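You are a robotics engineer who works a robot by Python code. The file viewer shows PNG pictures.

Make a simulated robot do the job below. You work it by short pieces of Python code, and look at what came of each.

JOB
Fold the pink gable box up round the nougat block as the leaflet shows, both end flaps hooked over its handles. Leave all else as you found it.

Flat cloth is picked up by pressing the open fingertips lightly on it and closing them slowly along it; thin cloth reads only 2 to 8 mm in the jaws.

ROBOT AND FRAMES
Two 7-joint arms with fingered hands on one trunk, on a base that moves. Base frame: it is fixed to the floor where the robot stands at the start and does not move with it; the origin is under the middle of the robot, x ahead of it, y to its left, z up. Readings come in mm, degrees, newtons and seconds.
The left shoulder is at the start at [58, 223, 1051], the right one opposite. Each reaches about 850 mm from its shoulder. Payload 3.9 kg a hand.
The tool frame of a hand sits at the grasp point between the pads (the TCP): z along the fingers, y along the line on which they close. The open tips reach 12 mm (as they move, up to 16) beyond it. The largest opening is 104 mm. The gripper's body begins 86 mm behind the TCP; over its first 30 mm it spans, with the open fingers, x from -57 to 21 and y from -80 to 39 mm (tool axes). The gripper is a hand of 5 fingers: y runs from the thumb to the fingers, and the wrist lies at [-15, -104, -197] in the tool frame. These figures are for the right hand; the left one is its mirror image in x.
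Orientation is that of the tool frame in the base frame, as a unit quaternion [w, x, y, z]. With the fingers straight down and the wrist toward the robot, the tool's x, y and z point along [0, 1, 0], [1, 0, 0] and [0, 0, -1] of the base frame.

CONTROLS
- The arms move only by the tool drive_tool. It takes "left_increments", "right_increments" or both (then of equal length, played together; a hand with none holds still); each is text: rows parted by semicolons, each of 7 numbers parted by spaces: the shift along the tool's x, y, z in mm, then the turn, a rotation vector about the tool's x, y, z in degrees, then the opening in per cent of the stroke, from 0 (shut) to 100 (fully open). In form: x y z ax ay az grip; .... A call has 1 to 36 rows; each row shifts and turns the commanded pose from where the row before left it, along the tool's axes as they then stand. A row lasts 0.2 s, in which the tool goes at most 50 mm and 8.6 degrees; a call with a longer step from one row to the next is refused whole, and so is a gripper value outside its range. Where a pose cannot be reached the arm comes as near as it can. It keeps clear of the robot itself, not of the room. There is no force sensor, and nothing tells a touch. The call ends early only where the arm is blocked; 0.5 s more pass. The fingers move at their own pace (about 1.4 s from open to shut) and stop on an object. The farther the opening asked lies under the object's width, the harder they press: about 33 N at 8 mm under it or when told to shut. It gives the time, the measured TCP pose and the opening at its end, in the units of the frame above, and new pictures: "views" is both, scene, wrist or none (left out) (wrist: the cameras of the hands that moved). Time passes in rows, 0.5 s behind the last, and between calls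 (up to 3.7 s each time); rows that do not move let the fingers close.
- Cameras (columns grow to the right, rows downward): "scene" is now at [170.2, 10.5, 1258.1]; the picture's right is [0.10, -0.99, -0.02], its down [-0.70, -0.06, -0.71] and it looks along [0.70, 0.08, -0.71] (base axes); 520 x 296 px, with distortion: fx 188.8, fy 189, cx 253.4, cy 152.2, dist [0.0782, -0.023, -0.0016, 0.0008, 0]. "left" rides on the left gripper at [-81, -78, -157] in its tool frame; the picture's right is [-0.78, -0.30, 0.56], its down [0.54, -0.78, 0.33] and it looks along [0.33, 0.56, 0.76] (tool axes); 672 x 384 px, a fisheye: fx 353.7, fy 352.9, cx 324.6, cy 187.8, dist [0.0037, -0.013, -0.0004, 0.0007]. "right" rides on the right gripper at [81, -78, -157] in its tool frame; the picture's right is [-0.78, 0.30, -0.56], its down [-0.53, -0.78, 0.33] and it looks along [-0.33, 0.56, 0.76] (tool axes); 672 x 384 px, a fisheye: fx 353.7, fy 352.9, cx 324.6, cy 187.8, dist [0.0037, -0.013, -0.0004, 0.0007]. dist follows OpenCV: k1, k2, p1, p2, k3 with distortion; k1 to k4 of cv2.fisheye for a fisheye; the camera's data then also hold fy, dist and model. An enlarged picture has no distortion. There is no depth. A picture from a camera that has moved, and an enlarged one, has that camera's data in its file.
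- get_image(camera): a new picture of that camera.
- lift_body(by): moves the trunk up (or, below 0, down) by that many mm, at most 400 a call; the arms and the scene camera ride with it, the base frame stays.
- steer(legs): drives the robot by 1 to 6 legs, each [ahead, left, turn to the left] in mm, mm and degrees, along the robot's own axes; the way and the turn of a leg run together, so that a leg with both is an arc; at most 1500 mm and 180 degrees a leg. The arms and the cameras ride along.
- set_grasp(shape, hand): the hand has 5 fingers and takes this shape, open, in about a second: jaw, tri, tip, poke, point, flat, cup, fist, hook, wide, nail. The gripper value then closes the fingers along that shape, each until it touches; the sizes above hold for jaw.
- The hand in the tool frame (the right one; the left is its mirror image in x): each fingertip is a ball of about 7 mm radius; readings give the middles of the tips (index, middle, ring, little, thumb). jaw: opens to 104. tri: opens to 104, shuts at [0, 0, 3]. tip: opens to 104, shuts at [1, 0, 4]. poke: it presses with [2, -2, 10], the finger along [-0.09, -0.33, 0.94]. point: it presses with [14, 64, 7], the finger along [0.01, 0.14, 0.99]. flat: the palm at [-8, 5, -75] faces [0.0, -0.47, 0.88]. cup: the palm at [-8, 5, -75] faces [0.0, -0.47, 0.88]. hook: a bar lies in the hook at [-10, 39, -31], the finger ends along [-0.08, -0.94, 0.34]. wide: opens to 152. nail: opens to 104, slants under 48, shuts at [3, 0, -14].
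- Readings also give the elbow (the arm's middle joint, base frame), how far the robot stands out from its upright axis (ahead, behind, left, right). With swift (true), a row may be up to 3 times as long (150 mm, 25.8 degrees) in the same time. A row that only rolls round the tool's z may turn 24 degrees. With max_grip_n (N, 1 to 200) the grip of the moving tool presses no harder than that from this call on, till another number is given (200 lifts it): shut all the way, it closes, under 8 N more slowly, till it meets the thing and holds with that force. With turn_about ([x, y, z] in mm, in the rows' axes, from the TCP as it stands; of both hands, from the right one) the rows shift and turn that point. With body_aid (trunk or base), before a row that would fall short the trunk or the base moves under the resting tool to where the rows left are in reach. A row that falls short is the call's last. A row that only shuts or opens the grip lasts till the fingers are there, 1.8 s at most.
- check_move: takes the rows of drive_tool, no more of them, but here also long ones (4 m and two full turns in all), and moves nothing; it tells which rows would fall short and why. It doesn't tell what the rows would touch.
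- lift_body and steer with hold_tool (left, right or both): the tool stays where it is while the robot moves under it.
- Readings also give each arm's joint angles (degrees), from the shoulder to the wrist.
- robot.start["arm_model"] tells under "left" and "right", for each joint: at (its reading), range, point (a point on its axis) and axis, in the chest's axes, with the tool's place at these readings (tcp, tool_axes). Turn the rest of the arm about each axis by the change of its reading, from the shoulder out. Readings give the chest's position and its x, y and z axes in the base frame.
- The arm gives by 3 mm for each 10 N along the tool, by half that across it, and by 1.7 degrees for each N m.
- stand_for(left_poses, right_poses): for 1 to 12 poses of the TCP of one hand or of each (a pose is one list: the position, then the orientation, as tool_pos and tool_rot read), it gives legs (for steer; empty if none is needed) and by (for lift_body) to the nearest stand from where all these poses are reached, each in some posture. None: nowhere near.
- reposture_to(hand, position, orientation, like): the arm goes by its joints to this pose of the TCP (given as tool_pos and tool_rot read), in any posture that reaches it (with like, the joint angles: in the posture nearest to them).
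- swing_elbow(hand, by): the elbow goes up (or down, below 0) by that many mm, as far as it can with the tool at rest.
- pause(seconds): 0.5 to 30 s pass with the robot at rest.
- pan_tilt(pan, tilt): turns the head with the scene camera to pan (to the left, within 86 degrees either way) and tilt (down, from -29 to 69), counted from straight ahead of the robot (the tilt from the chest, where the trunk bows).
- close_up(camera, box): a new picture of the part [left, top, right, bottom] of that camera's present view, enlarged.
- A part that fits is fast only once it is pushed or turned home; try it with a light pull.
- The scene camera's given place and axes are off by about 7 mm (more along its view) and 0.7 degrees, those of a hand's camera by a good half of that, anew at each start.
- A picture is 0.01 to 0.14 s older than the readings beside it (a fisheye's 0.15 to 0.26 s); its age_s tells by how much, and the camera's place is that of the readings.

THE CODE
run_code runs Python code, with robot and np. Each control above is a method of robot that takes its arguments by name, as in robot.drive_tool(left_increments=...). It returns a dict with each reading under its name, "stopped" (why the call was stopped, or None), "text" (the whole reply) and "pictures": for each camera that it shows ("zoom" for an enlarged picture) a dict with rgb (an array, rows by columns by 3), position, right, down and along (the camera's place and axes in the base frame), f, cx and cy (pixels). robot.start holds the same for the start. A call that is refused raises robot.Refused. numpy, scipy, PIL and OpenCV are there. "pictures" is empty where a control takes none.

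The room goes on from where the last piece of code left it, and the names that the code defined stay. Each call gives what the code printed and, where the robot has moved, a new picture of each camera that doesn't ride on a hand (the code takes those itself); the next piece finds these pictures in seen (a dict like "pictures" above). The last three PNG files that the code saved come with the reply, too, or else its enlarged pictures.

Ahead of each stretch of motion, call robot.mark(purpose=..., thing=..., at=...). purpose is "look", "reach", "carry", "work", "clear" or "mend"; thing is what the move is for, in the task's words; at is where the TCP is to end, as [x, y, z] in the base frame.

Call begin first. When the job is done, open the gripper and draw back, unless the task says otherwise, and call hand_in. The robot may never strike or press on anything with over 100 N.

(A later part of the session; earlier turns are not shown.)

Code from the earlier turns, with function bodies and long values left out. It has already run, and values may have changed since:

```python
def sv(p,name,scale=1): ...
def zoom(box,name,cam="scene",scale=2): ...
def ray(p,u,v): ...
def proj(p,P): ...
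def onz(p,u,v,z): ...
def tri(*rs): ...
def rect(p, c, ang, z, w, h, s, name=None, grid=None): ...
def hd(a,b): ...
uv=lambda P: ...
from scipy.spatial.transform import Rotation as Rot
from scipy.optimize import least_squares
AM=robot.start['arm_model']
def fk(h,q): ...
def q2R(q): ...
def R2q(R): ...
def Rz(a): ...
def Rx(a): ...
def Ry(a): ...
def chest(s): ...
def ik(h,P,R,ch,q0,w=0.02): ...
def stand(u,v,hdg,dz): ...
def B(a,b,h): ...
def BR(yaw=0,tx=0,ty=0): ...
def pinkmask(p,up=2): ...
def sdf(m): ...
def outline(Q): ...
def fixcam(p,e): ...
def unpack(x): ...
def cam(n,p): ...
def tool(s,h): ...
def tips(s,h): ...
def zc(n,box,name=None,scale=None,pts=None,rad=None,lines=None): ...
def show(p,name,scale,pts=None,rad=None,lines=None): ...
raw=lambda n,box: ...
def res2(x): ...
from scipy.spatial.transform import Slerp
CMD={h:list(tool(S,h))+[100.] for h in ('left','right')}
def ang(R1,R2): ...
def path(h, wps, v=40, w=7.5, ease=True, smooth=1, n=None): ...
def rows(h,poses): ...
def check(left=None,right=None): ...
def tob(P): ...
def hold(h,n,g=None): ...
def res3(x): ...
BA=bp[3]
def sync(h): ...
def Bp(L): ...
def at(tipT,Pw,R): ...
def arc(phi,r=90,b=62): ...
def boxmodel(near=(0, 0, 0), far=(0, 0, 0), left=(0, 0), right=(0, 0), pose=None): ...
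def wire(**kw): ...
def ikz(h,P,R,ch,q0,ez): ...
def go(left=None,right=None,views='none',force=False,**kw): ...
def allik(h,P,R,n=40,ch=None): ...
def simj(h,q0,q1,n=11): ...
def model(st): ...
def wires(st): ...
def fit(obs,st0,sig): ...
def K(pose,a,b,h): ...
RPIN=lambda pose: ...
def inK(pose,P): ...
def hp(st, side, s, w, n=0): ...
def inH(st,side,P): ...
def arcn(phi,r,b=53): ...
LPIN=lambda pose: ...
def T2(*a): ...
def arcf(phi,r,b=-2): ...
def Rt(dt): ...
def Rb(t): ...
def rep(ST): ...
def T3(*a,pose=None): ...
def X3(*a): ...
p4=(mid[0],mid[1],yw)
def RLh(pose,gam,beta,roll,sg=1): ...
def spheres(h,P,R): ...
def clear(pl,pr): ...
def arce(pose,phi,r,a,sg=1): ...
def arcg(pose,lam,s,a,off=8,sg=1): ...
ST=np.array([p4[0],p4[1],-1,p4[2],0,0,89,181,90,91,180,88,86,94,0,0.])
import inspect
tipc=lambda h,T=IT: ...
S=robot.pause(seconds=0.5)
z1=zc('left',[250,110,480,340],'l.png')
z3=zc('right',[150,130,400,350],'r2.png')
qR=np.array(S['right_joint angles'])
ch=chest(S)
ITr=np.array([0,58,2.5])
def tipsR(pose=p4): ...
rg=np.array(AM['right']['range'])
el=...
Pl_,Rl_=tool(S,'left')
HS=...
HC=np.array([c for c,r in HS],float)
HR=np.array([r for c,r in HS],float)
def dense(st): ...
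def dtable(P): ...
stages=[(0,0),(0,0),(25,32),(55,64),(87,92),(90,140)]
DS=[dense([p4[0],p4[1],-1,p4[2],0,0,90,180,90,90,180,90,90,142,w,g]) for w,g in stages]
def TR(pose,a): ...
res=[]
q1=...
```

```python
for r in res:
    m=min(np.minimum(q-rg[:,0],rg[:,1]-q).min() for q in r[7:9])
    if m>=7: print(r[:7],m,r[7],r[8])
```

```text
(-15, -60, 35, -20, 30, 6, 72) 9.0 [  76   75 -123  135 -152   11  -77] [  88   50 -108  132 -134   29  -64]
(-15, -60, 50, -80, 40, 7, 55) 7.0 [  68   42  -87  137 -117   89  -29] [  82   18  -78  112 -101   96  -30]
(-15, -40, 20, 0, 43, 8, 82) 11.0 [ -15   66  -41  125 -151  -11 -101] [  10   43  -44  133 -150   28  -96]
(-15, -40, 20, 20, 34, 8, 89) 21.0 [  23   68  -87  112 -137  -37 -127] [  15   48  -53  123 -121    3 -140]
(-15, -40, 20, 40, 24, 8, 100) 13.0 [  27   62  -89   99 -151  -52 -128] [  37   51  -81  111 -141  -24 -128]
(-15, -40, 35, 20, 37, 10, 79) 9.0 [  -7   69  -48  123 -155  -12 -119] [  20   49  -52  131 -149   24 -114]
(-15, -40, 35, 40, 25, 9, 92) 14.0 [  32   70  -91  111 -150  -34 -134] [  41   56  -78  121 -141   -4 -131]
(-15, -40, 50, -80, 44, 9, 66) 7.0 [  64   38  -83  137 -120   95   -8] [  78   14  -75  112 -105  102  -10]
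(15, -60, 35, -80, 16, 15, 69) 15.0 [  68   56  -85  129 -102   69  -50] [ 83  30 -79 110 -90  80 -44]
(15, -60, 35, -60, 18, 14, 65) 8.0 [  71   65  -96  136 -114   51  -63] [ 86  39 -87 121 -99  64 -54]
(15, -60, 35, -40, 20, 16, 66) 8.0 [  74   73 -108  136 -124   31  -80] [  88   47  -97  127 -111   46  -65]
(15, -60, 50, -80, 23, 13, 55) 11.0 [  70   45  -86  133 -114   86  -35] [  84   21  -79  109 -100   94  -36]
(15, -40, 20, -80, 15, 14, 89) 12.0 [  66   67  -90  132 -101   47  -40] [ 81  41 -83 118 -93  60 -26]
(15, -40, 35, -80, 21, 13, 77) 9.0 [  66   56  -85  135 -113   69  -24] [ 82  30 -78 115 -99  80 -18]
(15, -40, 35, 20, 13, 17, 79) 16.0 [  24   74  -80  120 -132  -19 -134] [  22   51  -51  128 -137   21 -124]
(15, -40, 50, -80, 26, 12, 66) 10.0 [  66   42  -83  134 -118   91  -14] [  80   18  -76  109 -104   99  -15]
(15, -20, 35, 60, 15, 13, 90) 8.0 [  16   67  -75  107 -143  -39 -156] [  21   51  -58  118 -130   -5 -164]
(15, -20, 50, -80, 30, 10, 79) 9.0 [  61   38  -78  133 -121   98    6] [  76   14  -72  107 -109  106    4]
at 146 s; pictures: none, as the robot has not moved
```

```python
RK=Rz(BA+p4[2])
def desc(a_,gam,beta,roll,pose=p4):
    R=RLh(pose,gam,beta,roll,-1);print((a_,gam,beta,roll),'x',(RK.T@R[:,0]).round(2),'y',(RK.T@R[:,1]).round(2),'z',(RK.T@R[:,2]).round(2))
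    q=qR.copy()
    for T,D in zip(TR(pose,a_),DS):
        P=at(ITr,T,R);C=P+HC@R.T;q,e,pts=ik('right',P,R,ch,q,w=0.02)
        dt=dtable(C)-HR;db=np.linalg.norm(C[:,None]-D[None],axis=2).min(1)-HR
        print('  idx',inK(pose,T).round(),'thumb',inK(pose,C[8]).round(),'cam',inK(pose,C[11]).round(),'wr',inK(pose,C[13]).round(),'tab',round(dt.min()),dt.argmin(),'box',round(db.min()),db.argmin(),'LH',clear(CMD['left'],(P,R))[0],q.round().astype(int),round(pts[3][2]))
desc(15,-60,50,-80);desc(-15,-40,20,20);desc(-15,-60,50,-80);desc(15,-40,50,-80)
print('now',(RK.T@CMD['right'][1]).round(2))
```

```text
(15, -60, 50, -80) x [0.38 0.92 0.11] y [ 0.74 -0.23 -0.63] z [-0.56  0.32 -0.77]
  idx [  15. -198.  -11.] thumb [ -72. -171.   63.] cam [  34. -144.  206.] wr [   0. -239.  243.] tab 33 0 box 28 0 LH 249 [  70   45  -86  133 -114   86  -35] 1062
  idx [  15. -172.  -11.] thumb [ -72. -145.   63.] cam [  34. -118.  206.] wr [   0. -213.  243.] tab 23 0 box 20 0 LH 227 [  71   41  -86  129 -114   86  -35] 1058
  idx [  15. -162.   37.] thumb [ -72. -136.  111.] cam [  34. -108.  255.] wr [   0. -204.  291.] tab 68 0 box 14 2 LH 241 [  76   39  -82  130 -105   91  -34] 1082
  idx [  15. -130.   76.] thumb [ -72. -104.  150.] cam [ 34. -76. 293.] wr [   0. -172.  330.] tab 106 0 box 13 2 LH 236 [ 81  33 -78 125 -99  94 -33] 1101
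  idx [ 15. -84.  92.] thumb [-72. -57. 166.] cam [ 34. -30. 309.] wr [   0. -125.  346.] tab 122 0 box 20 2 LH 202 [ 84  25 -78 116 -98  95 -34] 1111
  idx [ 15. -54.  85.] thumb [-72. -27. 159.] cam [ 34.   0. 303.] wr [  0. -95. 339.] tab 115 0 box 21 2 LH 174 [  84   21  -79  109 -100   94  -36] 1109
(-15, -40, 20, 20) x [-0.47  0.03  0.88] y [0.64 0.69 0.32] z [-0.6   0.72 -0.34]
  idx [ -15. -198.  -11.] thumb [ -90. -279.  -49.] cam [ -44. -405.   71.] wr [   8. -454.   -8.] tab 50 16 box 34 0 LH 365 [  23   68  -87  112 -137  -37 -127] 1023
  idx [ -15. -172.  -11.] thumb [ -90. -253.  -49.] cam [ -44. -379.   71.] wr [   8. -428.   -8.] tab 34 16 box 8 0 LH 340 [  23   64  -85  112 -135  -33 -128] 1007
  idx [ -15. -162.   37.] thumb [ -90. -244.   -0.] cam [ -44. -369.  120.] wr [   8. -419.   40.] tab 42 16 box 12 0 LH 322 [  24   68  -81  121 -130  -27 -131] 1028
  idx [ -15. -130.   76.] thumb [ -90. -212.   38.] cam [ -44. -337.  158.] wr [   8. -387.   79.] tab 49 6 box 23 0 LH 287 [  24   67  -73  127 -120  -17 -138] 1020
  idx [-15. -84.  92.] thumb [ -90. -165.   54.] cam [ -44. -291.  174.] wr [   8. -340.   95.] tab 51 6 box 32 0 LH 242 [  15   56  -56  127 -118   -2 -140] 964
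  idx [-15. -54.  85.] thumb [ -90. -135.   48.] cam [ -44. -261.  168.] wr [   8. -310.   88.] tab 43 6 box 9 0 LH 213 [  15   48  -53  123 -120    3 -141] 933
(-15, -60, 50, -80) x [0.38 0.92 0.11] y [ 0.74 -0.23 -0.63] z [-0.56  0.32 -0.77]
  idx [ -15. -198.  -11.] thumb [-102. -171.   63.] cam [   4. -144.  206.] wr [ -30. -239.  243.] tab 53 0 box 21 0 LH 241 [  68   42  -87  137 -117   89  -29] 1050
  idx [ -15. -172.  -11.] thumb [-102. -145.   63.] cam [   4. -118.  206.] wr [ -30. -213.  243.] tab 40 0 box 18 0 LH 218 [  69   37  -86  132 -116   89  -29] 1046
  idx [ -15. -162.   37.] thumb [-102. -136.  111.] cam [   4. -108.  255.] wr [ -30. -204.  291.] tab 75 0 box 13 0 LH 233 [  75   35  -81  133 -107   93  -27] 1071
  idx [ -15. -130.   76.] thumb [-102. -104.  150.] cam [  4. -76. 293.] wr [ -30. -172.  330.] tab 107 0 box 7 0 LH 233 [  80   29  -78  128 -101   96  -27] 1092
  idx [-15. -84.  92.] thumb [-102.  -57.  166.] cam [  4. -30. 309.] wr [ -30. -125.  346.] tab 122 0 box 11 0 LH 200 [ 82  22 -77 119 -99  97 -28] 1102
  idx [-15. -54.  85.] thumb [-102.  -27.  159.] cam [  4.   0. 303.] wr [-30. -95. 339.] tab 115 0 box 18 0 LH 171 [  82   18  -78  112 -101   96  -30] 1100
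(15, -40, 50, -80) x [0.67 0.73 0.11] y [ 0.62 -0.47 -0.63] z [-0.41  0.49 -0.77]
  idx [  15. -198.  -11.] thumb [ -57. -143.   63.] cam [  51. -154.  206.] wr [ -13. -232.  243.] tab 37 0 box 27 2 LH 263 [  66   42  -83  134 -118   91  -14] 1043
  idx [  15. -172.  -11.] thumb [ -57. -117.   63.] cam [  51. -128.  206.] wr [ -13. -206.  243.] tab 26 0 box 20 0 LH 239 [  67   38  -83  129 -117   92  -14] 1039
  idx [  15. -162.   37.] thumb [ -57. -108.  111.] cam [  51. -118.  255.] wr [ -13. -196.  291.] tab 69 0 box 14 2 LH 238 [  72   36  -78  130 -109   96  -12] 1062
  idx [  15. -130.   76.] thumb [-57. -76. 150.] cam [ 51. -86. 293.] wr [ -13. -164.  330.] tab 106 0 box 12 2 LH 222 [  77   30  -75  125 -103  100  -11] 1082
  idx [ 15. -84.  92.] thumb [-57. -29. 166.] cam [ 51. -40. 309.] wr [ -13. -118.  346.] tab 122 0 box 18 2 LH 191 [  80   22  -75  115 -102  101  -13] 1092
  idx [ 15. -54.  85.] thumb [-57.   1. 159.] cam [ 51.  -9. 303.] wr [-13. -87. 339.] tab 115 0 box 20 2 LH 162 [  80   18  -76  109 -104   99  -15] 1091
now [[-0.06  0.98  0.19]
 [ 1.    0.06  0.01]
 [-0.    0.19 -0.98]]
at 146 s; pictures: none, as the robot has not moved
```

```python
z1=zc('left',[250,110,480,340]);z3=zc('right',[150,130,400,350])
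obs=[(z3,1.4,[('left1',0,(405,85)),('left1',1,(608,193)),('left1',2,(652,245)),('left1',3,(622,318)),('left1',4,(520,357)),('left1',5,(160,418)),('near0',2,(922,920)),('near2',12,(712,240)),('near2',6,(412,128)),('near2',7,(455,137)),('near2',5,(370,168))]),
     (z1,1.4,[('near0',2,(792,575)),('near0',3,(678,760)),('near2',12,(370,163)),('near2',13,(405,138)),('near2',21,(752,318)),('near2',20,(733,303)),('near2',22,(743,358)),('near2',25,(672,407)),('near2',17,(637,345)),('right0',2,(868,765)),('left1',2,(318,198)),('left1',3,(341,236))])]
st0=ST.copy();st0[12:14]=[90,140]
ST5=fit(obs,st0,[5,5,1,3,.5,.5,3,5,5,1,1,1,3,10,5,5])
show(z1,'l.png',1.4,None,None,wires(ST5));show(z3,'r.png',1.4,None,None,wires(ST5))
zs=zc('scene',[220,150,330,240],'s.png',lines=wires(ST5))
```

```text
pose [-38.1 -45.6   1.1 -30.1  -0.2  -0.6] near [ 87.  180.3  92.2] far [ 91. 180.  88.] left [ 91.9 138.3] right [0.7 0. ] maxres 4.3
at 149 s; pictures: l.png, r.png, s.png
```

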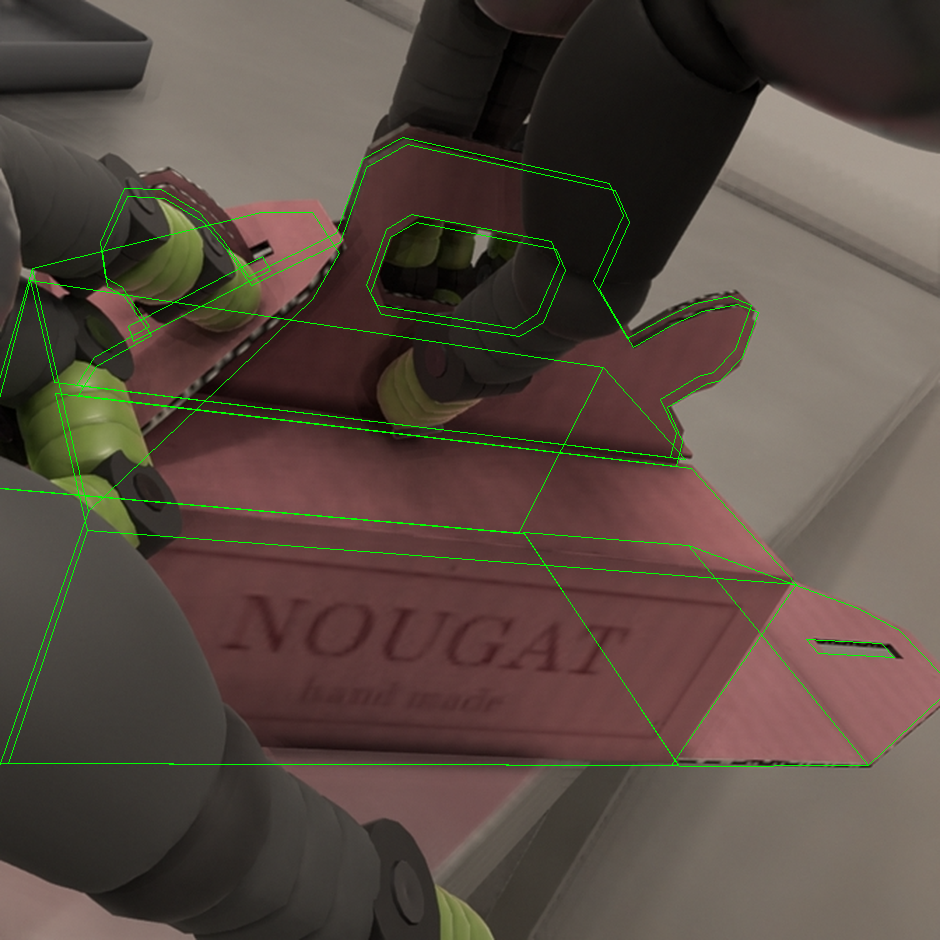

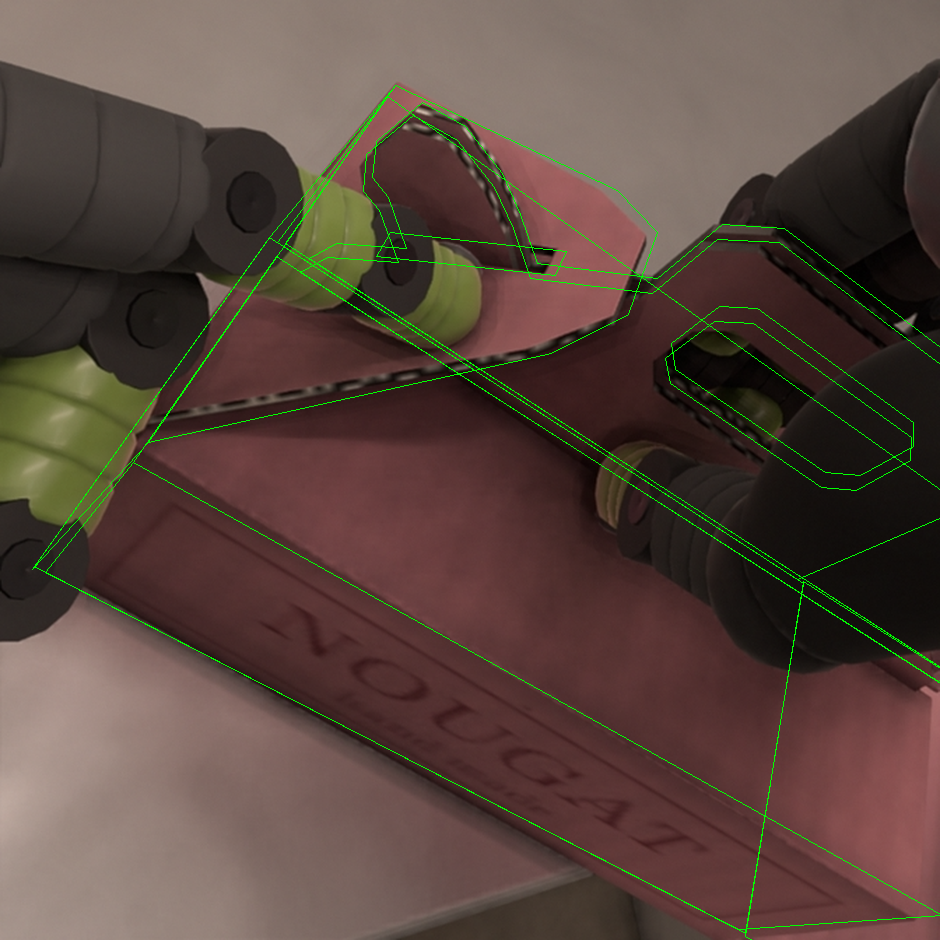

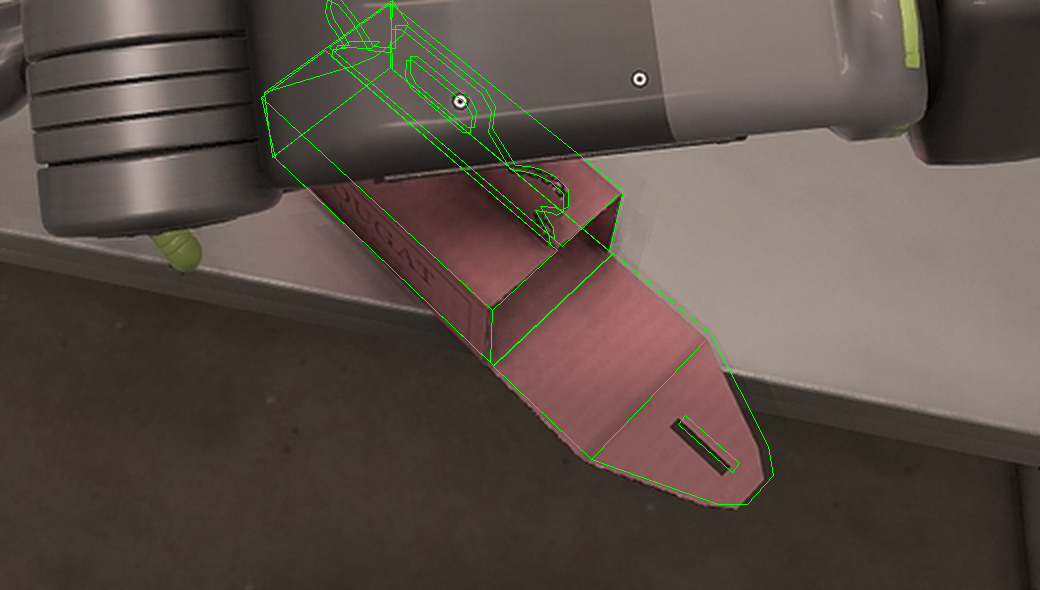

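```python
p5=(-37,-46,-30.9)
Rt=RLh(p5,-40,24,-80,-1)
P0,R0,_=CMD['right']
sl=Slerp([0,1],Rot.from_matrix([R0,Rt]));Rs=lambda t:sl(t).as_matrix()
print(ang(R0,Rt),inK(p5,P0))
up=np.array([0,0,1.])
def flap(pose,th,r,a,off=8,sg=-1):
    t=np.radians(th);return K(pose,a,sg*(76.5+r*np.cos(t)+off*np.sin(t)),-1+r*np.sin(t)-off*np.cos(t))
rel=[(P0+3*up,R0,20),(P0+6*up,R0,35),(P0+16*up,R0,45)]
save=list(CMD['right']);CMD['right']=list(rel[-1])
w1=[(K(p5,-3,-8,115),Rs(.04),55),(K(p5,0,-60,150),Rs(.25),70),(K(p5,10,-135,150),Rs(.6),90)]
pa=path('right',w1,v=35,w=7)
CMD['right']=list(pa[-1])
w2=[(at(ITr,K(p5,36,-212,35),Rt),Rt,100),(at(ITr,K(p5,30,-201,-9),Rt),Rt,100),(at(ITr,K(p5,11,-173,-16),Rt),Rt,100)]
pb=path('right',w2,v=30,w=7)
CMD['right']=list(pb[-1])
w3=[(at(ITr,flap(p5,th,r,a),Rt),Rt,100) for th,r,a in ((8,96,11),(22,96,12),(38,95,13),(54,95,14),(70,94,15),(88,93,16))]
pc=path('right',w3,v=16)
CMD['right']=save
allp=rel+pa+pb+pc;print(len(rel),len(pa),len(pb),len(pc))
sub=rel+pa+pb+pc[1::2]
print(robot.check_move(right_increments=rows('right',sub[:36]))['text'])
q=qR.copy()
for i,(P,R,g) in enumerate(allp):
    q,e,pts=ik('right',P,R,chest(S),q);C=P+HC@R.T
    dt=dtable(C)-HR;db=np.linalg.norm(C[:,None]-DS[0][None],axis=2).min(1)-HR
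    print(i,inK(p5,P+R@ITr).round(),round(e,1),q.round().astype(int),round(dt.min()),dt.argmin(),round(db.min()),db.argmin(),clear(CMD['left'],(P,R))[0],uv(pts[3]).round(),round(pts[3][2]))
```

```text
86.06714125546264 [-2.5   3.75 65.34]
3 10 9 11
every row is in reach
right fingertips at the last pose, as now bent (base frame): [[574.0, -193.0, 956.0], [554.0, -190.0, 954.0], [538.0, -190.0, 952.0], [522.0, -201.0, 952.0], [566.0, -187.0, 968.0]]
0 [55.  7. 77.] 0.0 [  86   -5 -101   98 -133  115  -49] 49 8 -1 3 49 [ 575. -179.] 1112
1 [55.  7. 80.] 0.0 [  87   -5 -101   98 -132  115  -49] 52 8 -2 3 50 [ 576. -179.] 1116
2 [55.  7. 90.] 0.0 [  88   -5 -101   98 -131  115  -49] 62 8 -2 3 54 [ 577. -178.] 1126
3 [ 55.  -1. 107.] 0.0 [  91   -4  -99  101 -127  115  -47] 81 8 8 3 71 [ 579. -187.] 1143
4 [ 56. -16. 121.] 0.0 [  93    0  -96  105 -122  115  -44] 103 8 26 3 101 [ 581. -207.] 1154
5 [ 57. -36. 131.] 0.0 [  93    5  -92  110 -119  115  -41] 124 8 45 3 138 [ 581. -236.] 1154
6 [ 57. -57. 136.] 0.0 [  92   10  -88  115 -116  114  -39] 140 8 64 3 174 [ 579. -265.] 1151
7 [ 58. -76. 136.] 0.0 [  91   15  -84  119 -113  113  -36] 152 8 74 3 200 [ 574. -294.] 1144
8 [ 58. -94. 132.] 0.0 [  89   20  -81  122 -111  111  -34] 160 8 79 3 218 [ 566. -323.] 1135
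9 [  58. -112.  127.] 0.0 [  86   26  -78  125 -109  108  -32] 156 2 85 8 236 [ 554. -352.] 1124
10 [  57. -128.  122.] 0.0 [  84   31  -75  128 -107  105  -31] 151 2 90 8 254 [ 540. -381.] 1114
11 [  56. -140.  118.] 0.0 [  82   35  -72  130 -105  102  -31] 148 2 96 8 267 [ 526. -402.] 1107
12 [  56. -147.  116.] 0.0 [  81   38  -71  131 -104  100  -31] 146 2 99 8 275 [ 517. -414.] 1105
13 [  54. -156.  105.] 0.0 [  78   41  -70  132 -104   97  -31] 135 2 99 8 282 [ 502. -431.] 1096
14 [  51. -169.   90.] 0.0 [  73   47  -68  134 -103   91  -32] 118 0 100 8 294 [ 475. -457.] 1084
15 [  47. -182.   73.] 0.0 [  68   54  -67  135 -102   83  -33] 99 0 103 8 307 [ 443. -481.] 1077
16 [  42. -195.   57.] 0.0 [  63   60  -66  135 -100   75  -35] 81 0 92 2 322 [ 409. -503.] 1075
17 [  37. -204.   39.] 0.0 [ 58  66 -66 135 -98  66 -38] 63 0 79 2 334 [ 380. -518.] 1075
18 [  33. -205.   17.] 0.0 [  54   67  -68  133 -100   61  -40] 44 0 61 2 334 [ 370. -520.] 1070
19 [  27. -197.   -4.] 0.0 [  52   64  -70  132 -104   60  -39] 28 0 40 2 321 [ 376. -514.] 1057
20 [  18. -184.  -13.] 0.0 [  51   61  -71  131 -107   61  -36] 22 0 22 2 306 [ 388. -504.] 1044
21 [  11. -173.  -16.] 0.0 [  51   58  -71  131 -110   61  -34] 21 0 12 2 293 [ 397. -495.] 1035
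22 [  11. -173.   -6.] 0.0 [  53   58  -71  132 -108   63  -33] 26 0 19 0 294 [ 399. -496.] 1039
23 [  11. -171.    8.] 0.0 [  54   58  -70  133 -106   64  -32] 36 0 31 0 295 [ 403. -496.] 1044
24 [  12. -168.   24.] 0.0 [  56   58  -68  133 -104   66  -31] 48 0 44 0 295 [ 408. -494.] 1048
25 [  12. -163.   38.] 0.0 [  58   57  -67  133 -102   68  -30] 60 0 57 0 293 [ 416. -491.] 1051
26 [  13. -155.   52.] 0.0 [  61   55  -67  133 -101   70  -29] 72 0 70 0 289 [ 427. -485.] 1054
27 [  14. -145.   64.] 0.0 [ 63  53 -66 132 -99  71 -28] 83 0 81 0 283 [ 438. -478.] 1056
28 [  14. -133.   74.] 0.0 [ 65  50 -66 131 -98  73 -26] 92 0 81 2 276 [ 451. -469.] 1057
29 [  15. -119.   82.] 0.0 [ 66  48 -66 129 -98  74 -25] 100 0 70 2 267 [ 464. -458.] 1058
30 [  15. -105.   87.] 0.0 [ 67  45 -66 127 -98  75 -25] 105 0 59 2 257 [ 475. -447.] 1058
31 [ 16. -95.  90.] 0.0 [ 68  43 -66 125 -98  76 -24] 108 0 50 2 247 [ 484. -438.] 1058
32 [ 16. -88.  92.] 0.0 [ 69  42 -66 124 -98  76 -24] 110 0 46 2 241 [ 489. -432.] 1058
at 151 s; pictures: scene
```

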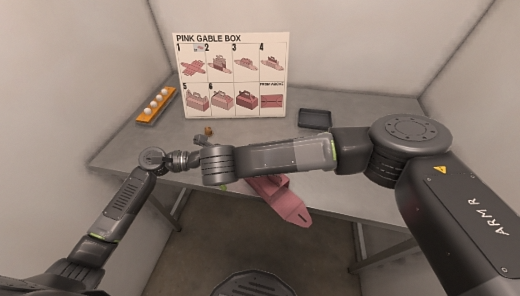

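```python
p=zc('scene',[300,0,520,296],'s.png',scale=1.2)
p2=zc('scene',[340,60,470,150],'s2.png',scale=1.2)
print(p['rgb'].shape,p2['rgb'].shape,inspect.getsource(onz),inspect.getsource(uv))
```

```text
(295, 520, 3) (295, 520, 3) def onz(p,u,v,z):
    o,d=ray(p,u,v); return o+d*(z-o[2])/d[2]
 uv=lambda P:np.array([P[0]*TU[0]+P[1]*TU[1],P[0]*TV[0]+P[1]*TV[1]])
at 154 s; pictures: s.png, s2.png
```

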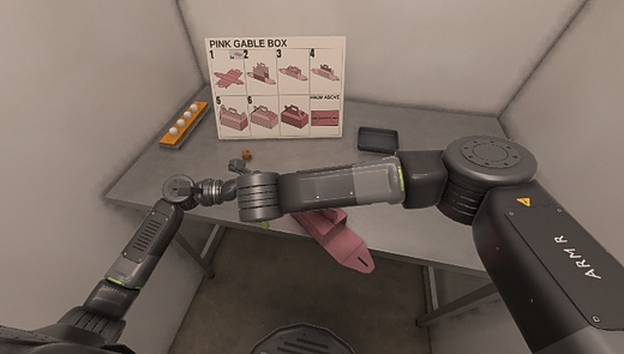

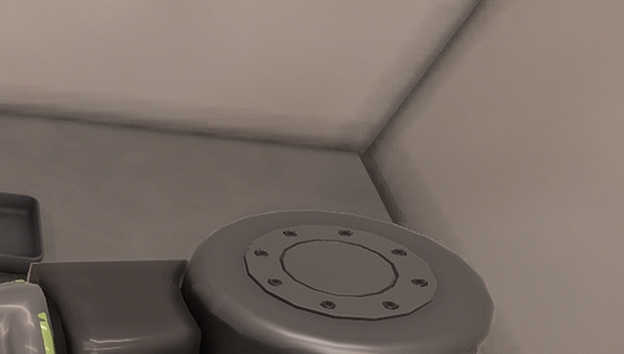

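```python
for u,v in ((360,153),(392,220)):
    P=onz(p2,u/1.2,v/1.2,817.5);print(P.round(),uv(P).round())
print(uv(onz(p,103/1.2,195/1.2,817.5)))
```

```text
[ 999. -877.  818.] [1211. -546.]
[ 884. -839.  818.] [1091. -544.]
[598.19 644.82]
at 154 s; pictures: none, as the robot has not moved
```

```python
ch=chest(S)
def ik2(h,P,R,q0,vmin=-420,m=14):
    cp,cR=ch;Pc=cR.T@(np.array(P)-cp);Rc=cR.T@R;rg=np.array(AM[h]['range'])
    q0=np.clip(np.array(q0,float),rg[:,0]+.5,rg[:,1]-.5)
    def f(q):
        p,r,pts=fk(h,q);el=uv(pts[3]@cR.T+cp)[1]
        return np.r_[(p-Pc)*3,np.degrees(Rot.from_matrix(r@Rc.T).as_rotvec())*9,0.01*(q-q0),0.1*max(0,vmin-el),0.15*np.maximum(0,m-np.minimum(q-rg[:,0],rg[:,1]-q))]
    s=least_squares(f,q0,bounds=(rg[:,0],rg[:,1]),max_nfev=40)
    p,r,pts=fk(h,s.x);pts=pts@cR.T+cp
    return s.x,np.linalg.norm(s.fun[:6])/3,pts
import time;t0=time.time()
def TR2(pose,a): return [K(pose,a*.75,-173,-16),flap(pose,24,96,a),flap(pose,55,95,a),arcg(pose,0,36,a,sg=-1),arcg(pose,50,36,a,sg=-1)]
DS=[dense([p5[0],p5[1],-1,p5[2],0,0,90,180,90,90,180,90,90,142,w,g]) for w,g in stages]
res2=[]
for a_ in (-15,15):
 for gam in range(-60,81,20):
  for beta in (15,30,45):
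    for roll in range(-120,61,20):
        R=RLh(p5,gam,beta,roll,-1);d=R@np.array([0,.25,.97]);slope=np.degrees(np.arcsin(-d[2]))
        if slope>48: continue
        cl=[]
        for T,D in zip(TR2(p5,a_),DS[1:]):
            P=at(ITr,T,R);C=P+HC@R.T
            cl.append((round((dtable(C)-HR).min()),round((np.linalg.norm(C[:,None]-D[None],axis=2).min(1)-HR).min())))
        ct=min(c[0] for c in cl);cb=min(c[1] for c in cl)
        if ct<12 or cb<6: continue
        T=TR2(p5,a_)[0]
        q,e,pts=ik2('right',at(ITr,T,R),R,qR)
        m=np.minimum(q-rg[:,0],rg[:,1]-q).min();ev=uv(pts[3])[1]
        if e<1 and ev>-450 and m>3: res2.append((a_,gam,beta,roll,round(slope),ct,cb,round(ang(R,R0)),round(m),round(ev),round(pts[3][2]),q.round().astype(int)))
print(time.time()-t0,len(res2))
for r in sorted(res2,key=lambda r:-r[8])[:60]: print(r)
```

```text
13.829477787017822 65
(15, -20, 15, -120, 27, 25, 14, 128, 27, -420, 905, array([ 18,  38, -23, 117, -97,  88, -14]))
(15, -40, 15, -100, 29, 15, 14, 104, 23, -420, 911, array([  22,   38,  -27,  118, -100,   92,  -41]))
(15, -20, 30, -120, 42, 25, 13, 121, 22, -420, 935, array([  33,   38,  -39,  117, -101,   93,    2]))
(15, -40, 30, -120, 42, 15, 15, 107, 21, -420, 971, array([ 46,  39, -53, 109, -92,  94, -15]))
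(15, -40, 30, -100, 44, 18, 12, 93, 19, -420, 943, array([  37,   38,  -44,  121, -107,   96,  -25]))
(15, 0, 30, -120, 42, 36, 11, 137, 19, -420, 914, array([  24,   38,  -31,  125, -112,   90,   20]))
(15, -60, 30, -80, 44, 14, 14, 74, 18, -420, 924, array([  29,   38,  -37,  125, -112,   97,  -62]))
(15, -40, 15, -80, 29, 19, 12, 94, 16, -420, 895, array([   9,   37,  -19,  128, -111,   86,  -56]))
(15, -40, 15, -20, 19, 29, 16, 82, 16, -419, 916, array([ -26,   37,   -8,  128, -105,   37, -138]))
(15, -20, 15, -100, 29, 28, 12, 115, 16, -420, 897, array([  11,   37,  -21,  128, -112,   85,  -23]))
(15, -20, 30, -100, 44, 28, 10, 106, 16, -420, 927, array([  30,   38,  -40,  128, -116,   94,   -6]))
(15, 0, 15, -120, 27, 38, 12, 142, 16, -420, 893, array([   6,   37,  -16,  128, -110,   79,    3]))
(-15, 0, 30, -120, 42, 52, 8, 137, 15, -435, 930, array([  27,   42,  -39,  129, -112,   85,   26]))
(-15, -40, 15, -20, 19, 47, 6, 82, 14, -420, 922, array([ -29,   37,  -10,  130, -109,   34, -136]))
(-15, 80, 30, -60, 42, 50, 6, 148, 14, -220, 1127, array([  89,    2, -113,  113, -106,  101,  119]))
(-15, -20, 30, -100, 44, 46, 6, 106, 13, -420, 928, array([  31,   38,  -44,  131, -117,   93,   -1]))
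(-15, 0, 15, -120, 27, 56, 10, 142, 13, -420, 892, array([   4,   37,  -18,  131, -113,   78,    6]))
(-15, 40, 30, -40, 39, 56, 12, 100, 13, -159, 1144, array([  93,  -10, -128,  126, -122,  102,   94]))
(-15, 60, 30, -60, 42, 60, 10, 132, 13, -230, 1123, array([  89,    3, -115,  123, -117,  102,  108]))
(-15, 80, 15, -80, 29, 60, 9, 167, 13, -197, 1146, array([  93,   -2, -122,  124, -118,  102,  151]))
(-15, 80, 30, -80, 44, 54, 11, 166, 13, -286, 1099, array([  84,   13, -106,  124, -119,  102,  132]))
(-15, -40, 30, 0, 29, 45, 7, 73, 12, -421, 925, array([ -30,   37,  -11,  130, -111,   30, -160]))
(-15, 60, 15, -60, 27, 69, 12, 136, 12, -153, 1149, array([  94,  -11, -128,  124, -119,  103,  129]))
(-15, 60, 30, -80, 44, 62, 13, 150, 12, -314, 1071, array([  78,   19, -104,  131, -130,  103,  112]))
(15, -60, 30, -60, 42, 17, 12, 70, 12, -423, 900, array([  12,   38,  -24,  132, -119,   89,  -85]))
(15, -40, 30, -80, 44, 22, 11, 81, 12, -420, 914, array([  24,   38,  -36,  132, -122,   94,  -41]))
(15, 0, 30, -100, 44, 38, 9, 120, 11, -420, 921, array([  28,   38,  -41,  133, -126,   92,   16]))
(15, 20, 30, -120, 42, 42, 9, 153, 11, -414, 899, array([  17,   37,  -29,  133, -126,   88,   40]))
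(-15, 40, 30, -60, 42, 68, 14, 116, 10, -270, 1086, array([  82,   10, -114,  132, -133,  105,   90]))
(15, -40, 15, -60, 27, 22, 11, 86, 10, -447, 913, array([  -3,   43,  -17,  134, -119,   67,  -73]))
(15, -40, 15, -40, 24, 26, 13, 82, 10, -420, 904, array([ -19,   37,   -9,  134, -120,   54, -102]))
(15, -40, 30, 0, 29, 27, 13, 73, 10, -421, 919, array([ -27,   37,   -9,  128, -107,   33, -162]))
(15, -20, 45, 20, 39, 44, 9, 58, 10, -382, 914, array([ -34,   29,  -13,  134, -151,   26, -150]))
(-15, 40, 15, -60, 27, 76, 16, 123, 9, -187, 1130, array([  91,   -5, -132,  135, -139,  105,  117]))
(-15, 60, 15, -80, 29, 69, 14, 152, 9, -244, 1109, array([  87,    6, -122,  134, -137,  106,  134]))
(15, -20, 15, -20, 19, 41, 12, 79, 9, -366, 911, array([ -35,   26,  -14,  135, -150,   26, -104]))
(-15, -20, 15, -20, 19, 60, 10, 79, 8, -343, 916, array([ -39,   22,  -14,  136, -150,   26, -109]))
(-15, 0, 30, -100, 44, 56, 9, 120, 8, -440, 954, array([  36,   43,  -55,  136, -126,   85,   26]))
(-15, 20, 30, -120, 42, 56, 10, 153, 8, -419, 903, array([  17,   38,  -34,  136, -128,   87,   45]))
(15, -40, 45, 0, 43, 34, 12, 61, 8, -420, 913, array([ -24,   37,  -12,  136, -137,   44, -141]))
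(-15, 20, 30, -40, 39, 71, 13, 87, 7, -202, 1121, array([  89,   -2, -133,  137, -143,  105,   80]))
(-15, 40, 30, -80, 44, 67, 14, 134, 7, -357, 1014, array([  65,   27,  -94,  137, -143,  104,   84]))
(15, -40, 30, -20, 34, 31, 13, 68, 7, -420, 910, array([ -23,   37,  -12,  137, -134,   47, -118]))
(15, -20, 30, -80, 44, 32, 9, 92, 7, -422, 916, array([  24,   39,  -42,  137, -133,   93,  -16]))
(15, 0, 15, -100, 29, 40, 10, 127, 7, -417, 890, array([   4,   37,  -22,  137, -129,   80,   -1]))
(15, 20, 30, -100, 44, 47, 8, 136, 7, -416, 921, array([  29,   38,  -48,  137, -138,   94,   41]))
(15, -20, 15, -80, 29, 31, 10, 102, 6, -420, 891, array([   2,   37,  -21,  138, -128,   79,  -34]))
(15, 20, 15, -120, 27, 48, 10, 156, 6, -404, 880, array([  -3,   34,  -15,  138, -130,   74,   23]))
(15, 40, 30, -100, 44, 47, 7, 151, 6, -414, 942, array([  39,   38,  -62,  138, -145,   97,   70]))
(-15, -40, 30, -20, 34, 49, 7, 68, 5, -420, 915, array([ -25,   37,  -15,  139, -140,   45, -115]))
(-15, -40, 45, 0, 43, 51, 9, 61, 5, -420, 917, array([ -27,   37,  -15,  139, -143,   42, -138]))
(-15, 60, 30, -100, 44, 62, 15, 168, 5, -385, 993, array([  58,   32,  -86,  139, -145,  102,  109]))
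(15, -40, 30, -60, 42, 26, 10, 72, 5, -420, 894, array([   8,   38,  -28,  139, -135,   86,  -62]))
(15, 40, 30, -120, 42, 45, 7, 169, 5, -417, 900, array([  16,   38,  -36,  139, -141,   87,   65]))
(-15, -20, 30, -80, 44, 49, 7, 92, 4, -420, 917, array([  26,   39,  -47,  140, -136,   93,  -11]))
(-15, 0, 15, -100, 29, 58, 10, 127, 4, -417, 889, array([   3,   37,  -25,  140, -133,   79,    2]))
(-15, 20, 30, -100, 44, 64, 10, 136, 4, -420, 933, array([  34,   39,  -56,  140, -139,   92,   48]))
(-15, 20, 30, -60, 42, 69, 12, 102, 4, -324, 1063, array([  77,   20, -114,  140, -148,  102,   68]))
(-15, 40, 15, -40, 24, 73, 17, 108, 4, -115, 1119, array([  89,  -18, -137,  126, -128,  111,  111]))
(-15, 40, 30, -100, 44, 64, 13, 151, 4, -412, 961, array([  46,   37,  -72,  140, -145,   96,   79]))
at 154 s; pictures: none, as the robot has not moved
```

```python
RK=Rz(BA+p5[2])
def desc2(a_,gam,beta,roll,q0,pose=p5):
    R=RLh(pose,gam,beta,roll,-1);print((a_,gam,beta,roll),'x',(RK.T@R[:,0]).round(2),'y',(RK.T@R[:,1]).round(2),'z',(RK.T@R[:,2]).round(2))
    q=np.array(q0,float);ps=[]
    for i,(T,D) in enumerate(zip(TR2(pose,a_),DS[1:])):
        P=at(ITr,T,R);C=P+HC@R.T;q,e,pts=ik2('right',P,R,q) if i==0 else ik('right',P,R,ch,q);ps.append((P,R,100))
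        dt=dtable(C)-HR;db=np.linalg.norm(C[:,None]-D[None],axis=2).min(1)-HR
        print('  idx',inK(pose,T).round(),'thumb',inK(pose,C[8]).round(),'cam',inK(pose,C[11]).round(),'wr(chest)',((C[13]-ch[0])@ch[1]).round(),'tab',round(dt.min()),'box',round(db.min()),'LH',clear(CMD['left'],(P,R))[0],q.round().astype(int),uv(pts[3]).round(),round(pts[3][2]))
    s_=Slerp([0,1],Rot.from_matrix([R0,R]))
    pre=rel+[(K(p5,-3,-8,115),s_(.03).as_matrix(),55),(K(p5,0,-60,150),s_(.25).as_matrix(),70),(K(p5,-15,-135,130),s_(.6).as_matrix(),90),(at(ITr,K(pose,a_*2,-205,20),R),R,100)]
    print(robot.check_move(right_increments=rows('right',pre+ps))['text'][:700])
desc2(-15,40,30,-40,qR);desc2(-15,50,30,-50,qR);desc2(-15,50,30,-30,qR);desc2(15,-40,20,-100,[22,38,-27,118,-100,92,-41]);desc2(15,-20,20,-110,[22,38,-27,118,-100,92,-41])
```

```text
(-15, 40, 30, -40) x [ 0.74 -0.12  0.66] y [ 0.38 -0.74 -0.56] z [ 0.56  0.66 -0.5 ]
  idx [ -11. -173.  -16.] thumb [-56. -87.  49.] cam [ -92. -188.  193.] wr(chest) [ 176.   17. -164.] tab 56 box 12 LH 208 [  93  -10 -128  126 -122  102   94] [ 574. -159.] 1144
  idx [ -15. -167.   31.] thumb [-59. -81.  96.] cam [ -96. -183.  240.] wr(chest) [ 173.   23. -118.] tab 90 box 19 LH 209 [  98   -8 -121  130 -115  105   92] [ 575. -165.] 1175
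  idx [ -15. -138.   72.] thumb [-59. -51. 137.] cam [ -96. -153.  281.] wr(chest) [188.  48. -75.] tab 107 box 26 LH 195 [ 103   -7 -113  127 -110  106   85] [ 573. -168.] 1203
  idx [-15. -84.  92.] thumb [-59.   2. 157.] cam [-96. -99. 301.] wr(chest) [218.  92. -54.] tab 111 box 27 LH 156 [ 105  -10 -109  116 -108  104   76] [ 568. -154.] 1214
  idx [-15. -54.  85.] thumb [-59.  33. 150.] cam [-96. -69. 294.] wr(chest) [236. 116. -60.] tab 98 box 31 LH 126 [ 104  -13 -110  109 -109  103   72] [ 565. -139.] 1209
every row is in reach
right fingertips at the last pose, as now bent (base frame): [[606.0, -130.0, 938.0], [599.0, -118.0, 925.0], [591.0, -107.0, 918.0], [573.0, -100.0, 912.0], [607.0, -117.0, 942.0]]
(-15, 50, 30, -50) x [ 0.74 -0.38  0.56] y [ 0.12 -0.74 -0.66] z [ 0.66  0.56 -0.5 ]
  idx [ -11. -173.  -16.] thumb [-25. -87.  62.] cam [ -74. -192.  199.] wr(chest) [ 206.   25. -144.] tab 57 box 7 LH 202 [  91   -3 -121  124 -118  102  100] [ 579. -196.] 1135
  idx [ -15. -167.   31.] thumb [-29. -81. 108.] cam [ -77. -187.  246.] wr(chest) [204.  32. -97.] tab 87 box 19 LH 201 [  96   -2 -114  127 -112  105   99] [ 580. -199.] 1164
  idx [ -15. -138.   72.] thumb [-29. -51. 150.] cam [ -77. -157.  287.] wr(chest) [219.  56. -55.] tab 107 box 23 LH 184 [ 100   -3 -107  123 -106  106   93] [ 578. -194.] 1190
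  idx [-15. -84.  92.] thumb [-29.   2. 170.] cam [ -77. -103.  307.] wr(chest) [249. 100. -33.] tab 113 box 25 LH 144 [ 102   -7 -104  112 -104  106   85] [ 574. -172.] 1200
  idx [-15. -54.  85.] thumb [-29.  33. 163.] cam [-77. -73. 300.] wr(chest) [266. 125. -39.] tab 102 box 31 LH 115 [ 101  -10 -105  104 -106  104   81] [ 571. -154.] 1195
every row is in reach
right fingertips at the last pose, as now bent (base frame): [[612.0, -142.0, 943.0], [610.0, -127.0, 932.0], [605.0, -113.0, 926.0], [590.0, -101.0, 921.0], [617.0, -130.0, 949.0]]
(-15, 50, 30, -30) x [ 0.65 -0.1   0.75] y [ 0.37 -0.82 -0.43] z [ 0.66  0.56 -0.5 ]
  idx [ -11. -173.  -16.] thumb [-54. -77.  35.] cam [-114. -158.  183.] wr(chest) [ 182.   56. -185.] tab 40 box 6 LH 189 [  91  -16 -129  117 -113  106   92] [ 565. -126.] 1134
  idx [ -15. -167.   31.] thumb [-58. -71.  81.] cam [-118. -153.  230.] wr(chest) [ 180.   62. -139.] tab 81 box 20 LH 185 [  96  -14 -122  120 -107  109   91] [ 568. -132.] 1164
  idx [ -15. -138.   72.] thumb [-58. -41. 123.] cam [-118. -123.  272.] wr(chest) [195.  87. -96.] tab 103 box 25 LH 162 [ 101  -14 -115  118 -103  111   84] [ 566. -133.] 1192
  idx [-15. -84.  92.] thumb [-58.  12. 143.] cam [-118.  -69.  291.] wr(chest) [225. 130. -75.] tab 104 box 26 LH 117 [ 103  -17 -112  107 -103  110   75] [ 559. -117.] 1203
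  idx [-15. -54.  85.] thumb [-58.  43. 136.] cam [-118.  -39.  285.] wr(chest) [243. 155. -80.] tab 91 box 29 LH 86 [ 102  -19 -112   99 -104  108   70] [ 554. -102.] 1197
every row is in reach
right fingertips at the last pose, as now bent (base frame): [[609.0, -128.0, 932.0], [603.0, -117.0, 918.0], [597.0, -107.0, 909.0], [579.0, -99.0, 902.0], [612.0, -114.0, 934.0]]
(15, -40, 20, -100) x [ 0.79  0.59 -0.16] y [ 0.08 -0.37 -0.93] z [-0.6   0.72 -0.34]
  idx [  11. -173.  -16.] thumb [   1. -130.   92.] cam [ 160. -190.  151.] wr(chest) [ 372. -224. -114.] tab 16 box 14 LH 285 [  25   37  -30  120 -104   95  -36] [ 369. -415.] 914
  idx [  15. -167.   31.] thumb [   5. -124.  139.] cam [ 164. -184.  198.] wr(chest) [ 376. -222.  -67.] tab 48 box 14 LH 288 [ 31  36 -29 121 -99 100 -30] [ 396. -412.] 926
  idx [  15. -138.   72.] thumb [  5. -94. 181.] cam [ 164. -154.  239.] wr(chest) [ 391. -197.  -24.] tab 87 box 22 LH 273 [ 40  31 -30 119 -97 104 -24] [ 439. -386.] 938
  idx [ 15. -84.  92.] thumb [  5. -41. 200.] cam [ 164. -101.  259.] wr(chest) [ 421. -154.   -3.] tab 106 box 26 LH 236 [ 48  23 -34 111 -99 105 -22] [ 480. -344.] 950
  idx [ 15. -54.  85.] thumb [  5. -10. 194.] cam [164. -71. 252.] wr(chest) [ 438. -129.   -8.] tab 100 box 26 LH 207 [  50   19  -37  106 -102  103  -23] [ 492. -323.] 952
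every row is in reach
right fingertips at the last pose, as now bent (base frame): [[622.0, -175.0, 951.0], [604.0, -169.0, 954.0], [589.0, -168.0, 959.0], [571.0, -177.0, 962.0], [619.0, -170.0, 965.0]]
(15, -20, 20, -110) x [ 0.92  0.21 -0.32] y [-0.21 -0.42 -0.88] z [-0.32  0.88 -0.34]
  idx [  11. -173.  -16.] thumb [  36. -124.   87.] cam [ 166. -240.  133.] wr(chest) [ 353. -233. -119.] tab 26 box 14 LH 295 [  19   36  -25  123 -107   92  -13] [ 343. -413.] 901
  idx [  15. -167.   31.] thumb [  40. -118.  134.] cam [ 170. -234.  179.] wr(chest) [ 356. -231.  -72.] tab 51 box 13 LH 297 [  26   35  -23  125 -103   97   -7] [ 373. -410.] 912
  idx [  15. -138.   72.] thumb [ 40. -89. 176.] cam [ 170. -204.  221.] wr(chest) [ 371. -207.  -30.] tab 86 box 20 LH 282 [  35   30  -26  123 -101  101    0] [ 420. -385.] 922
  idx [ 15. -84.  92.] thumb [ 40. -35. 195.] cam [ 170. -151.  241.] wr(chest) [ 401. -163.   -8.] tab 105 box 24 LH 235 [  43   22  -31  116 -104  102    3] [ 464. -344.] 933
  idx [ 15. -54.  85.] thumb [ 40.  -5. 189.] cam [ 170. -120.  234.] wr(chest) [ 419. -138.  -14.] tab 98 box 24 LH 206 [  45   19  -34  111 -107  101    1] [ 476. -323.] 935
every row is in reach
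right fingertips at the last pose, as now bent (base frame): [[632.0, -187.0, 948.0], [618.0, -176.0, 954.0], [606.0, -169.0, 961.0], [586.0, -171.0, 966.0], [633.0, -183.0, 962.0]]
at 157 s; pictures: scene
```

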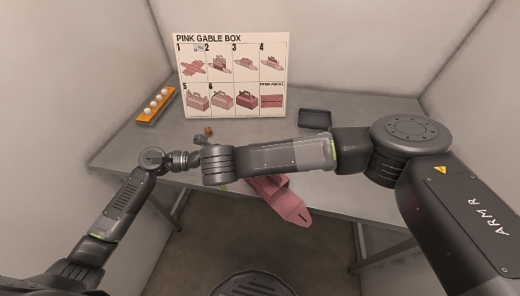

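```python
Rt=RLh(p5,42,31,-43,-1)
sl=Slerp([0,1],Rot.from_matrix([R0,Rt]));Rs=lambda t:sl(t).as_matrix()
IT7=np.array([0,43,4.2])
save=list(CMD['right']);CMD['right']=list(rel[-1])
w1=[(K(p5,-3,-4,112),Rs(.03),52),(K(p5,-8,-35,140),Rs(.2),65),(K(p5,-22,-95,140),Rs(.55),80)]
pa=path('right',w1,v=35,w=7)
CMD['right']=list(pa[-1])
w2=[(at(IT7,K(p5,-32,-196,55),Rs(.92)),Rs(.92),70),(at(IT7,K(p5,-33,-202,-2),Rt),Rt,70)]
pb=path('right',w2,v=30,w=7)
CMD['right']=list(pb[-1])
w3=[(at(IT7,K(p5,-22,-189,-12),Rt),Rt,70),(at(IT7,K(p5,-11,-173,-15),Rt),Rt,70)]+[(at(IT7,flap(p5,th,r,a),Rt),Rt,70) for th,r,a in ((8,96,-11),(22,96,-12),(38,95,-13),(54,95,-14),(70,94,-15),(88,93,-15))]
pc=path('right',w3,v=16)
CMD['right']=save
allp=rel+pa+pb+pc;print(len(rel),len(pa),len(pb),len(pc))
print(robot.check_move(right_increments=rows('right',(rel+pa+pb+pc[1::2])[:36]))['text'])
q=qR.copy()
for i,(P,R,g) in enumerate(allp):
    q,e,pts=ik('right',P,R,chest(S),q);C=P+HC@R.T
    dt=dtable(C)-HR;db=np.linalg.norm(C[:,None]-DS[0][None],axis=2).min(1)-HR
    print(i,inK(p5,P+R@IT7).round(),round(e,1),q.round().astype(int),round(dt.min()),dt.argmin(),round(db.min()),db.argmin(),clear(CMD['left'],(P,R))[0],uv(pts[3]).round(),round(pts[3][2]),((C[[11,13]]-ch[0])@ch[1]).round().tolist())
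```

```text
3 10 9 14
every row is in reach
right fingertips at the last pose, as now bent (base frame): [[573.0, -164.0, 937.0], [567.0, -151.0, 927.0], [559.0, -138.0, 918.0], [543.0, -131.0, 913.0], [576.0, -150.0, 942.0]]
0 [40.  6. 72.] 0.0 [  86   -5 -101   98 -133  115  -49] 49 8 -4 3 49 [ 575. -179.] 1112 [[390.0, 184.0, -109.0], [310.0, 120.0, -79.0]]
1 [40.  6. 75.] 0.0 [  87   -5 -101   98 -132  115  -49] 52 8 -4 3 50 [ 576. -179.] 1116 [[390.0, 184.0, -106.0], [310.0, 120.0, -76.0]]
2 [40.  6. 85.] 0.0 [  88   -5 -101   98 -131  115  -49] 62 8 -5 3 54 [ 577. -178.] 1126 [[390.0, 184.0, -96.0], [309.0, 120.0, -66.0]]
3 [ 40.  -1. 104.] 0.0 [  92   -5 -101  101 -126  115  -45] 80 8 8 3 68 [ 578. -182.] 1148 [[386.0, 177.0, -75.0], [304.0, 114.0, -48.0]]
4 [ 39. -14. 121.] 0.0 [  96   -4 -101  104 -121  115  -37] 98 8 24 3 90 [ 579. -188.] 1169 [[382.0, 164.0, -53.0], [295.0, 105.0, -31.0]]
5 [ 36. -30. 132.] 0.0 [  99   -2 -101  108 -117  115  -27] 112 8 39 3 114 [ 579. -195.] 1185 [[377.0, 148.0, -33.0], [284.0, 95.0, -20.0]]
6 [ 34. -46. 139.] 0.0 [ 101   -1 -101  112 -114  115  -18] 122 8 51 3 135 [ 578. -202.] 1196 [[370.0, 130.0, -19.0], [274.0, 84.0, -13.0]]
7 [ 30. -61. 140.] 0.0 [ 102    0 -101  115 -112  115   -8] 127 8 60 8 153 [ 578. -207.] 1201 [[363.0, 113.0, -11.0], [263.0, 74.0, -12.0]]
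8 [ 26. -76. 138.] 0.0 [ 102    0 -101  118 -110  115    1] 130 8 62 8 170 [ 578. -211.] 1203 [[355.0, 95.0, -6.0], [252.0, 65.0, -14.0]]
9 [ 22. -91. 136.] 0.0 [ 102    1 -102  121 -109  115   11] 133 8 64 8 184 [ 578. -214.] 1204 [[346.0, 76.0, -2.0], [241.0, 56.0, -16.0]]
10 [  17. -104.  134.] 0.0 [ 102    1 -102  124 -108  115   20] 137 8 67 8 193 [ 578. -217.] 1204 [[336.0, 58.0, 1.0], [231.0, 48.0, -18.0]]
11 [  14. -114.  132.] 0.0 [ 102    2 -102  126 -107  115   28] 140 8 69 8 201 [ 578. -219.] 1204 [[328.0, 45.0, 3.0], [223.0, 42.0, -20.0]]
12 [  12. -120.  131.] 0.0 [ 102    2 -102  127 -107  115   31] 142 8 72 8 206 [ 578. -219.] 1204 [[323.0, 37.0, 3.0], [218.0, 38.0, -21.0]]
13 [   7. -129.  123.] 0.0 [ 101    2 -103  128 -107  115   37] 138 8 73 8 210 [ 579. -218.] 1198 [[314.0, 27.0, -3.0], [210.0, 34.0, -29.0]]
14 [   1. -142.  111.] 0.0 [ 100    1 -105  130 -108  115   47] 134 8 71 8 215 [ 580. -215.] 1189 [[301.0, 10.0, -12.0], [199.0, 27.0, -41.0]]
15 [  -7. -156.   98.] 0.0 [  98    0 -107  133 -109  115   57] 129 2 70 8 221 [ 580. -211.] 1178 [[286.0, -7.0, -23.0], [187.0, 21.0, -54.0]]
16 [ -15. -169.   84.] 0.0 [  96   -1 -109  134 -110  115   67] 126 2 68 8 227 [ 581. -206.] 1167 [[270.0, -23.0, -35.0], [174.0, 14.0, -67.0]]
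17 [ -23. -181.   71.] 0.0 [  94   -2 -111  136 -111  115   77] 124 8 66 8 235 [ 580. -200.] 1155 [[253.0, -39.0, -48.0], [162.0, 8.0, -80.0]]
18 [ -29. -192.   54.] 0.0 [  92   -3 -114  137 -114  115   87] 118 8 64 8 242 [ 580. -195.] 1140 [[238.0, -54.0, -65.0], [152.0, 2.0, -97.0]]
19 [ -32. -198.   32.] 0.0 [  89   -3 -118  136 -118  115   93] 105 8 56 8 244 [ 578. -193.] 1121 [[230.0, -64.0, -88.0], [148.0, -1.0, -118.0]]
20 [ -33. -201.   11.] 0.0 [  86   -3 -121  134 -122  114   96] 92 8 51 8 244 [ 576. -193.] 1106 [[226.0, -70.0, -110.0], [147.0, -3.0, -139.0]]
21 [ -33. -202.   -2.] 0.0 [  84   -3 -124  133 -124  113   98] 84 8 50 8 245 [ 574. -193.] 1097 [[224.0, -73.0, -123.0], [147.0, -5.0, -152.0]]
22 [ -27. -195.   -7.] 0.0 [  85   -3 -124  132 -125  111   96] 74 8 41 2 238 [ 575. -196.] 1099 [[233.0, -71.0, -128.0], [156.0, -2.0, -156.0]]
23 [ -20. -186.  -12.] 0.0 [  86   -2 -124  130 -126  109   94] 62 8 29 2 230 [ 576. -199.] 1102 [[245.0, -68.0, -132.0], [168.0, 1.0, -160.0]]
24 [ -13. -177.  -11.] 0.0 [  86   -2 -124  128 -126  108   92] 56 8 19 8 222 [ 577. -202.] 1108 [[255.0, -64.0, -130.0], [178.0, 5.0, -159.0]]
25 [ -11. -173.   -1.] 0.0 [  88   -1 -122  129 -125  108   91] 63 8 15 8 219 [ 578. -204.] 1116 [[259.0, -62.0, -120.0], [182.0, 7.0, -148.0]]
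26 [ -11. -171.   14.] 0.0 [  89   -1 -120  130 -122  109   90] 75 8 21 8 219 [ 579. -205.] 1125 [[259.0, -60.0, -105.0], [182.0, 9.0, -134.0]]
27 [ -12. -167.   29.] 0.0 [  91   -1 -117  130 -120  110   89] 85 2 31 8 218 [ 580. -205.] 1133 [[260.0, -57.0, -91.0], [183.0, 12.0, -119.0]]
28 [ -13. -161.   42.] 0.0 [  92   -1 -115  130 -118  111   88] 90 2 39 8 215 [ 580. -205.] 1142 [[262.0, -52.0, -77.0], [185.0, 17.0, -105.0]]
29 [ -13. -152.   55.] 0.0 [  93   -1 -112  130 -116  111   87] 95 2 42 8 211 [ 581. -203.] 1150 [[266.0, -45.0, -64.0], [189.0, 24.0, -93.0]]
30 [ -14. -143.   66.] 0.0 [  95   -2 -110  128 -114  111   85] 100 2 47 8 206 [ 580. -201.] 1158 [[271.0, -36.0, -53.0], [194.0, 33.0, -81.0]]
31 [ -14. -131.   75.] 0.0 [  96   -2 -108  127 -113  112   83] 103 2 51 8 199 [ 580. -197.] 1164 [[276.0, -26.0, -43.0], [199.0, 43.0, -71.0]]
32 [ -15. -118.   82.] 0.0 [  96   -3 -107  124 -112  111   81] 106 2 50 8 190 [ 579. -192.] 1169 [[283.0, -15.0, -35.0], [206.0, 53.0, -64.0]]
33 [ -15. -105.   87.] 0.0 [  97   -4 -106  122 -112  111   79] 107 2 50 8 179 [ 579. -187.] 1172 [[290.0, -5.0, -30.0], [213.0, 64.0, -59.0]]
34 [-15. -94.  90.] 0.0 [  97   -5 -105  120 -112  111   78] 107 2 50 2 170 [ 578. -183.] 1174 [[296.0, 4.0, -27.0], [219.0, 73.0, -56.0]]
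35 [-15. -88.  92.] 0.0 [  97   -5 -105  118 -111  110   77] 107 2 47 2 165 [ 578. -180.] 1175 [[300.0, 9.0, -25.0], [223.0, 78.0, -54.0]]
at 159 s; pictures: scene
```

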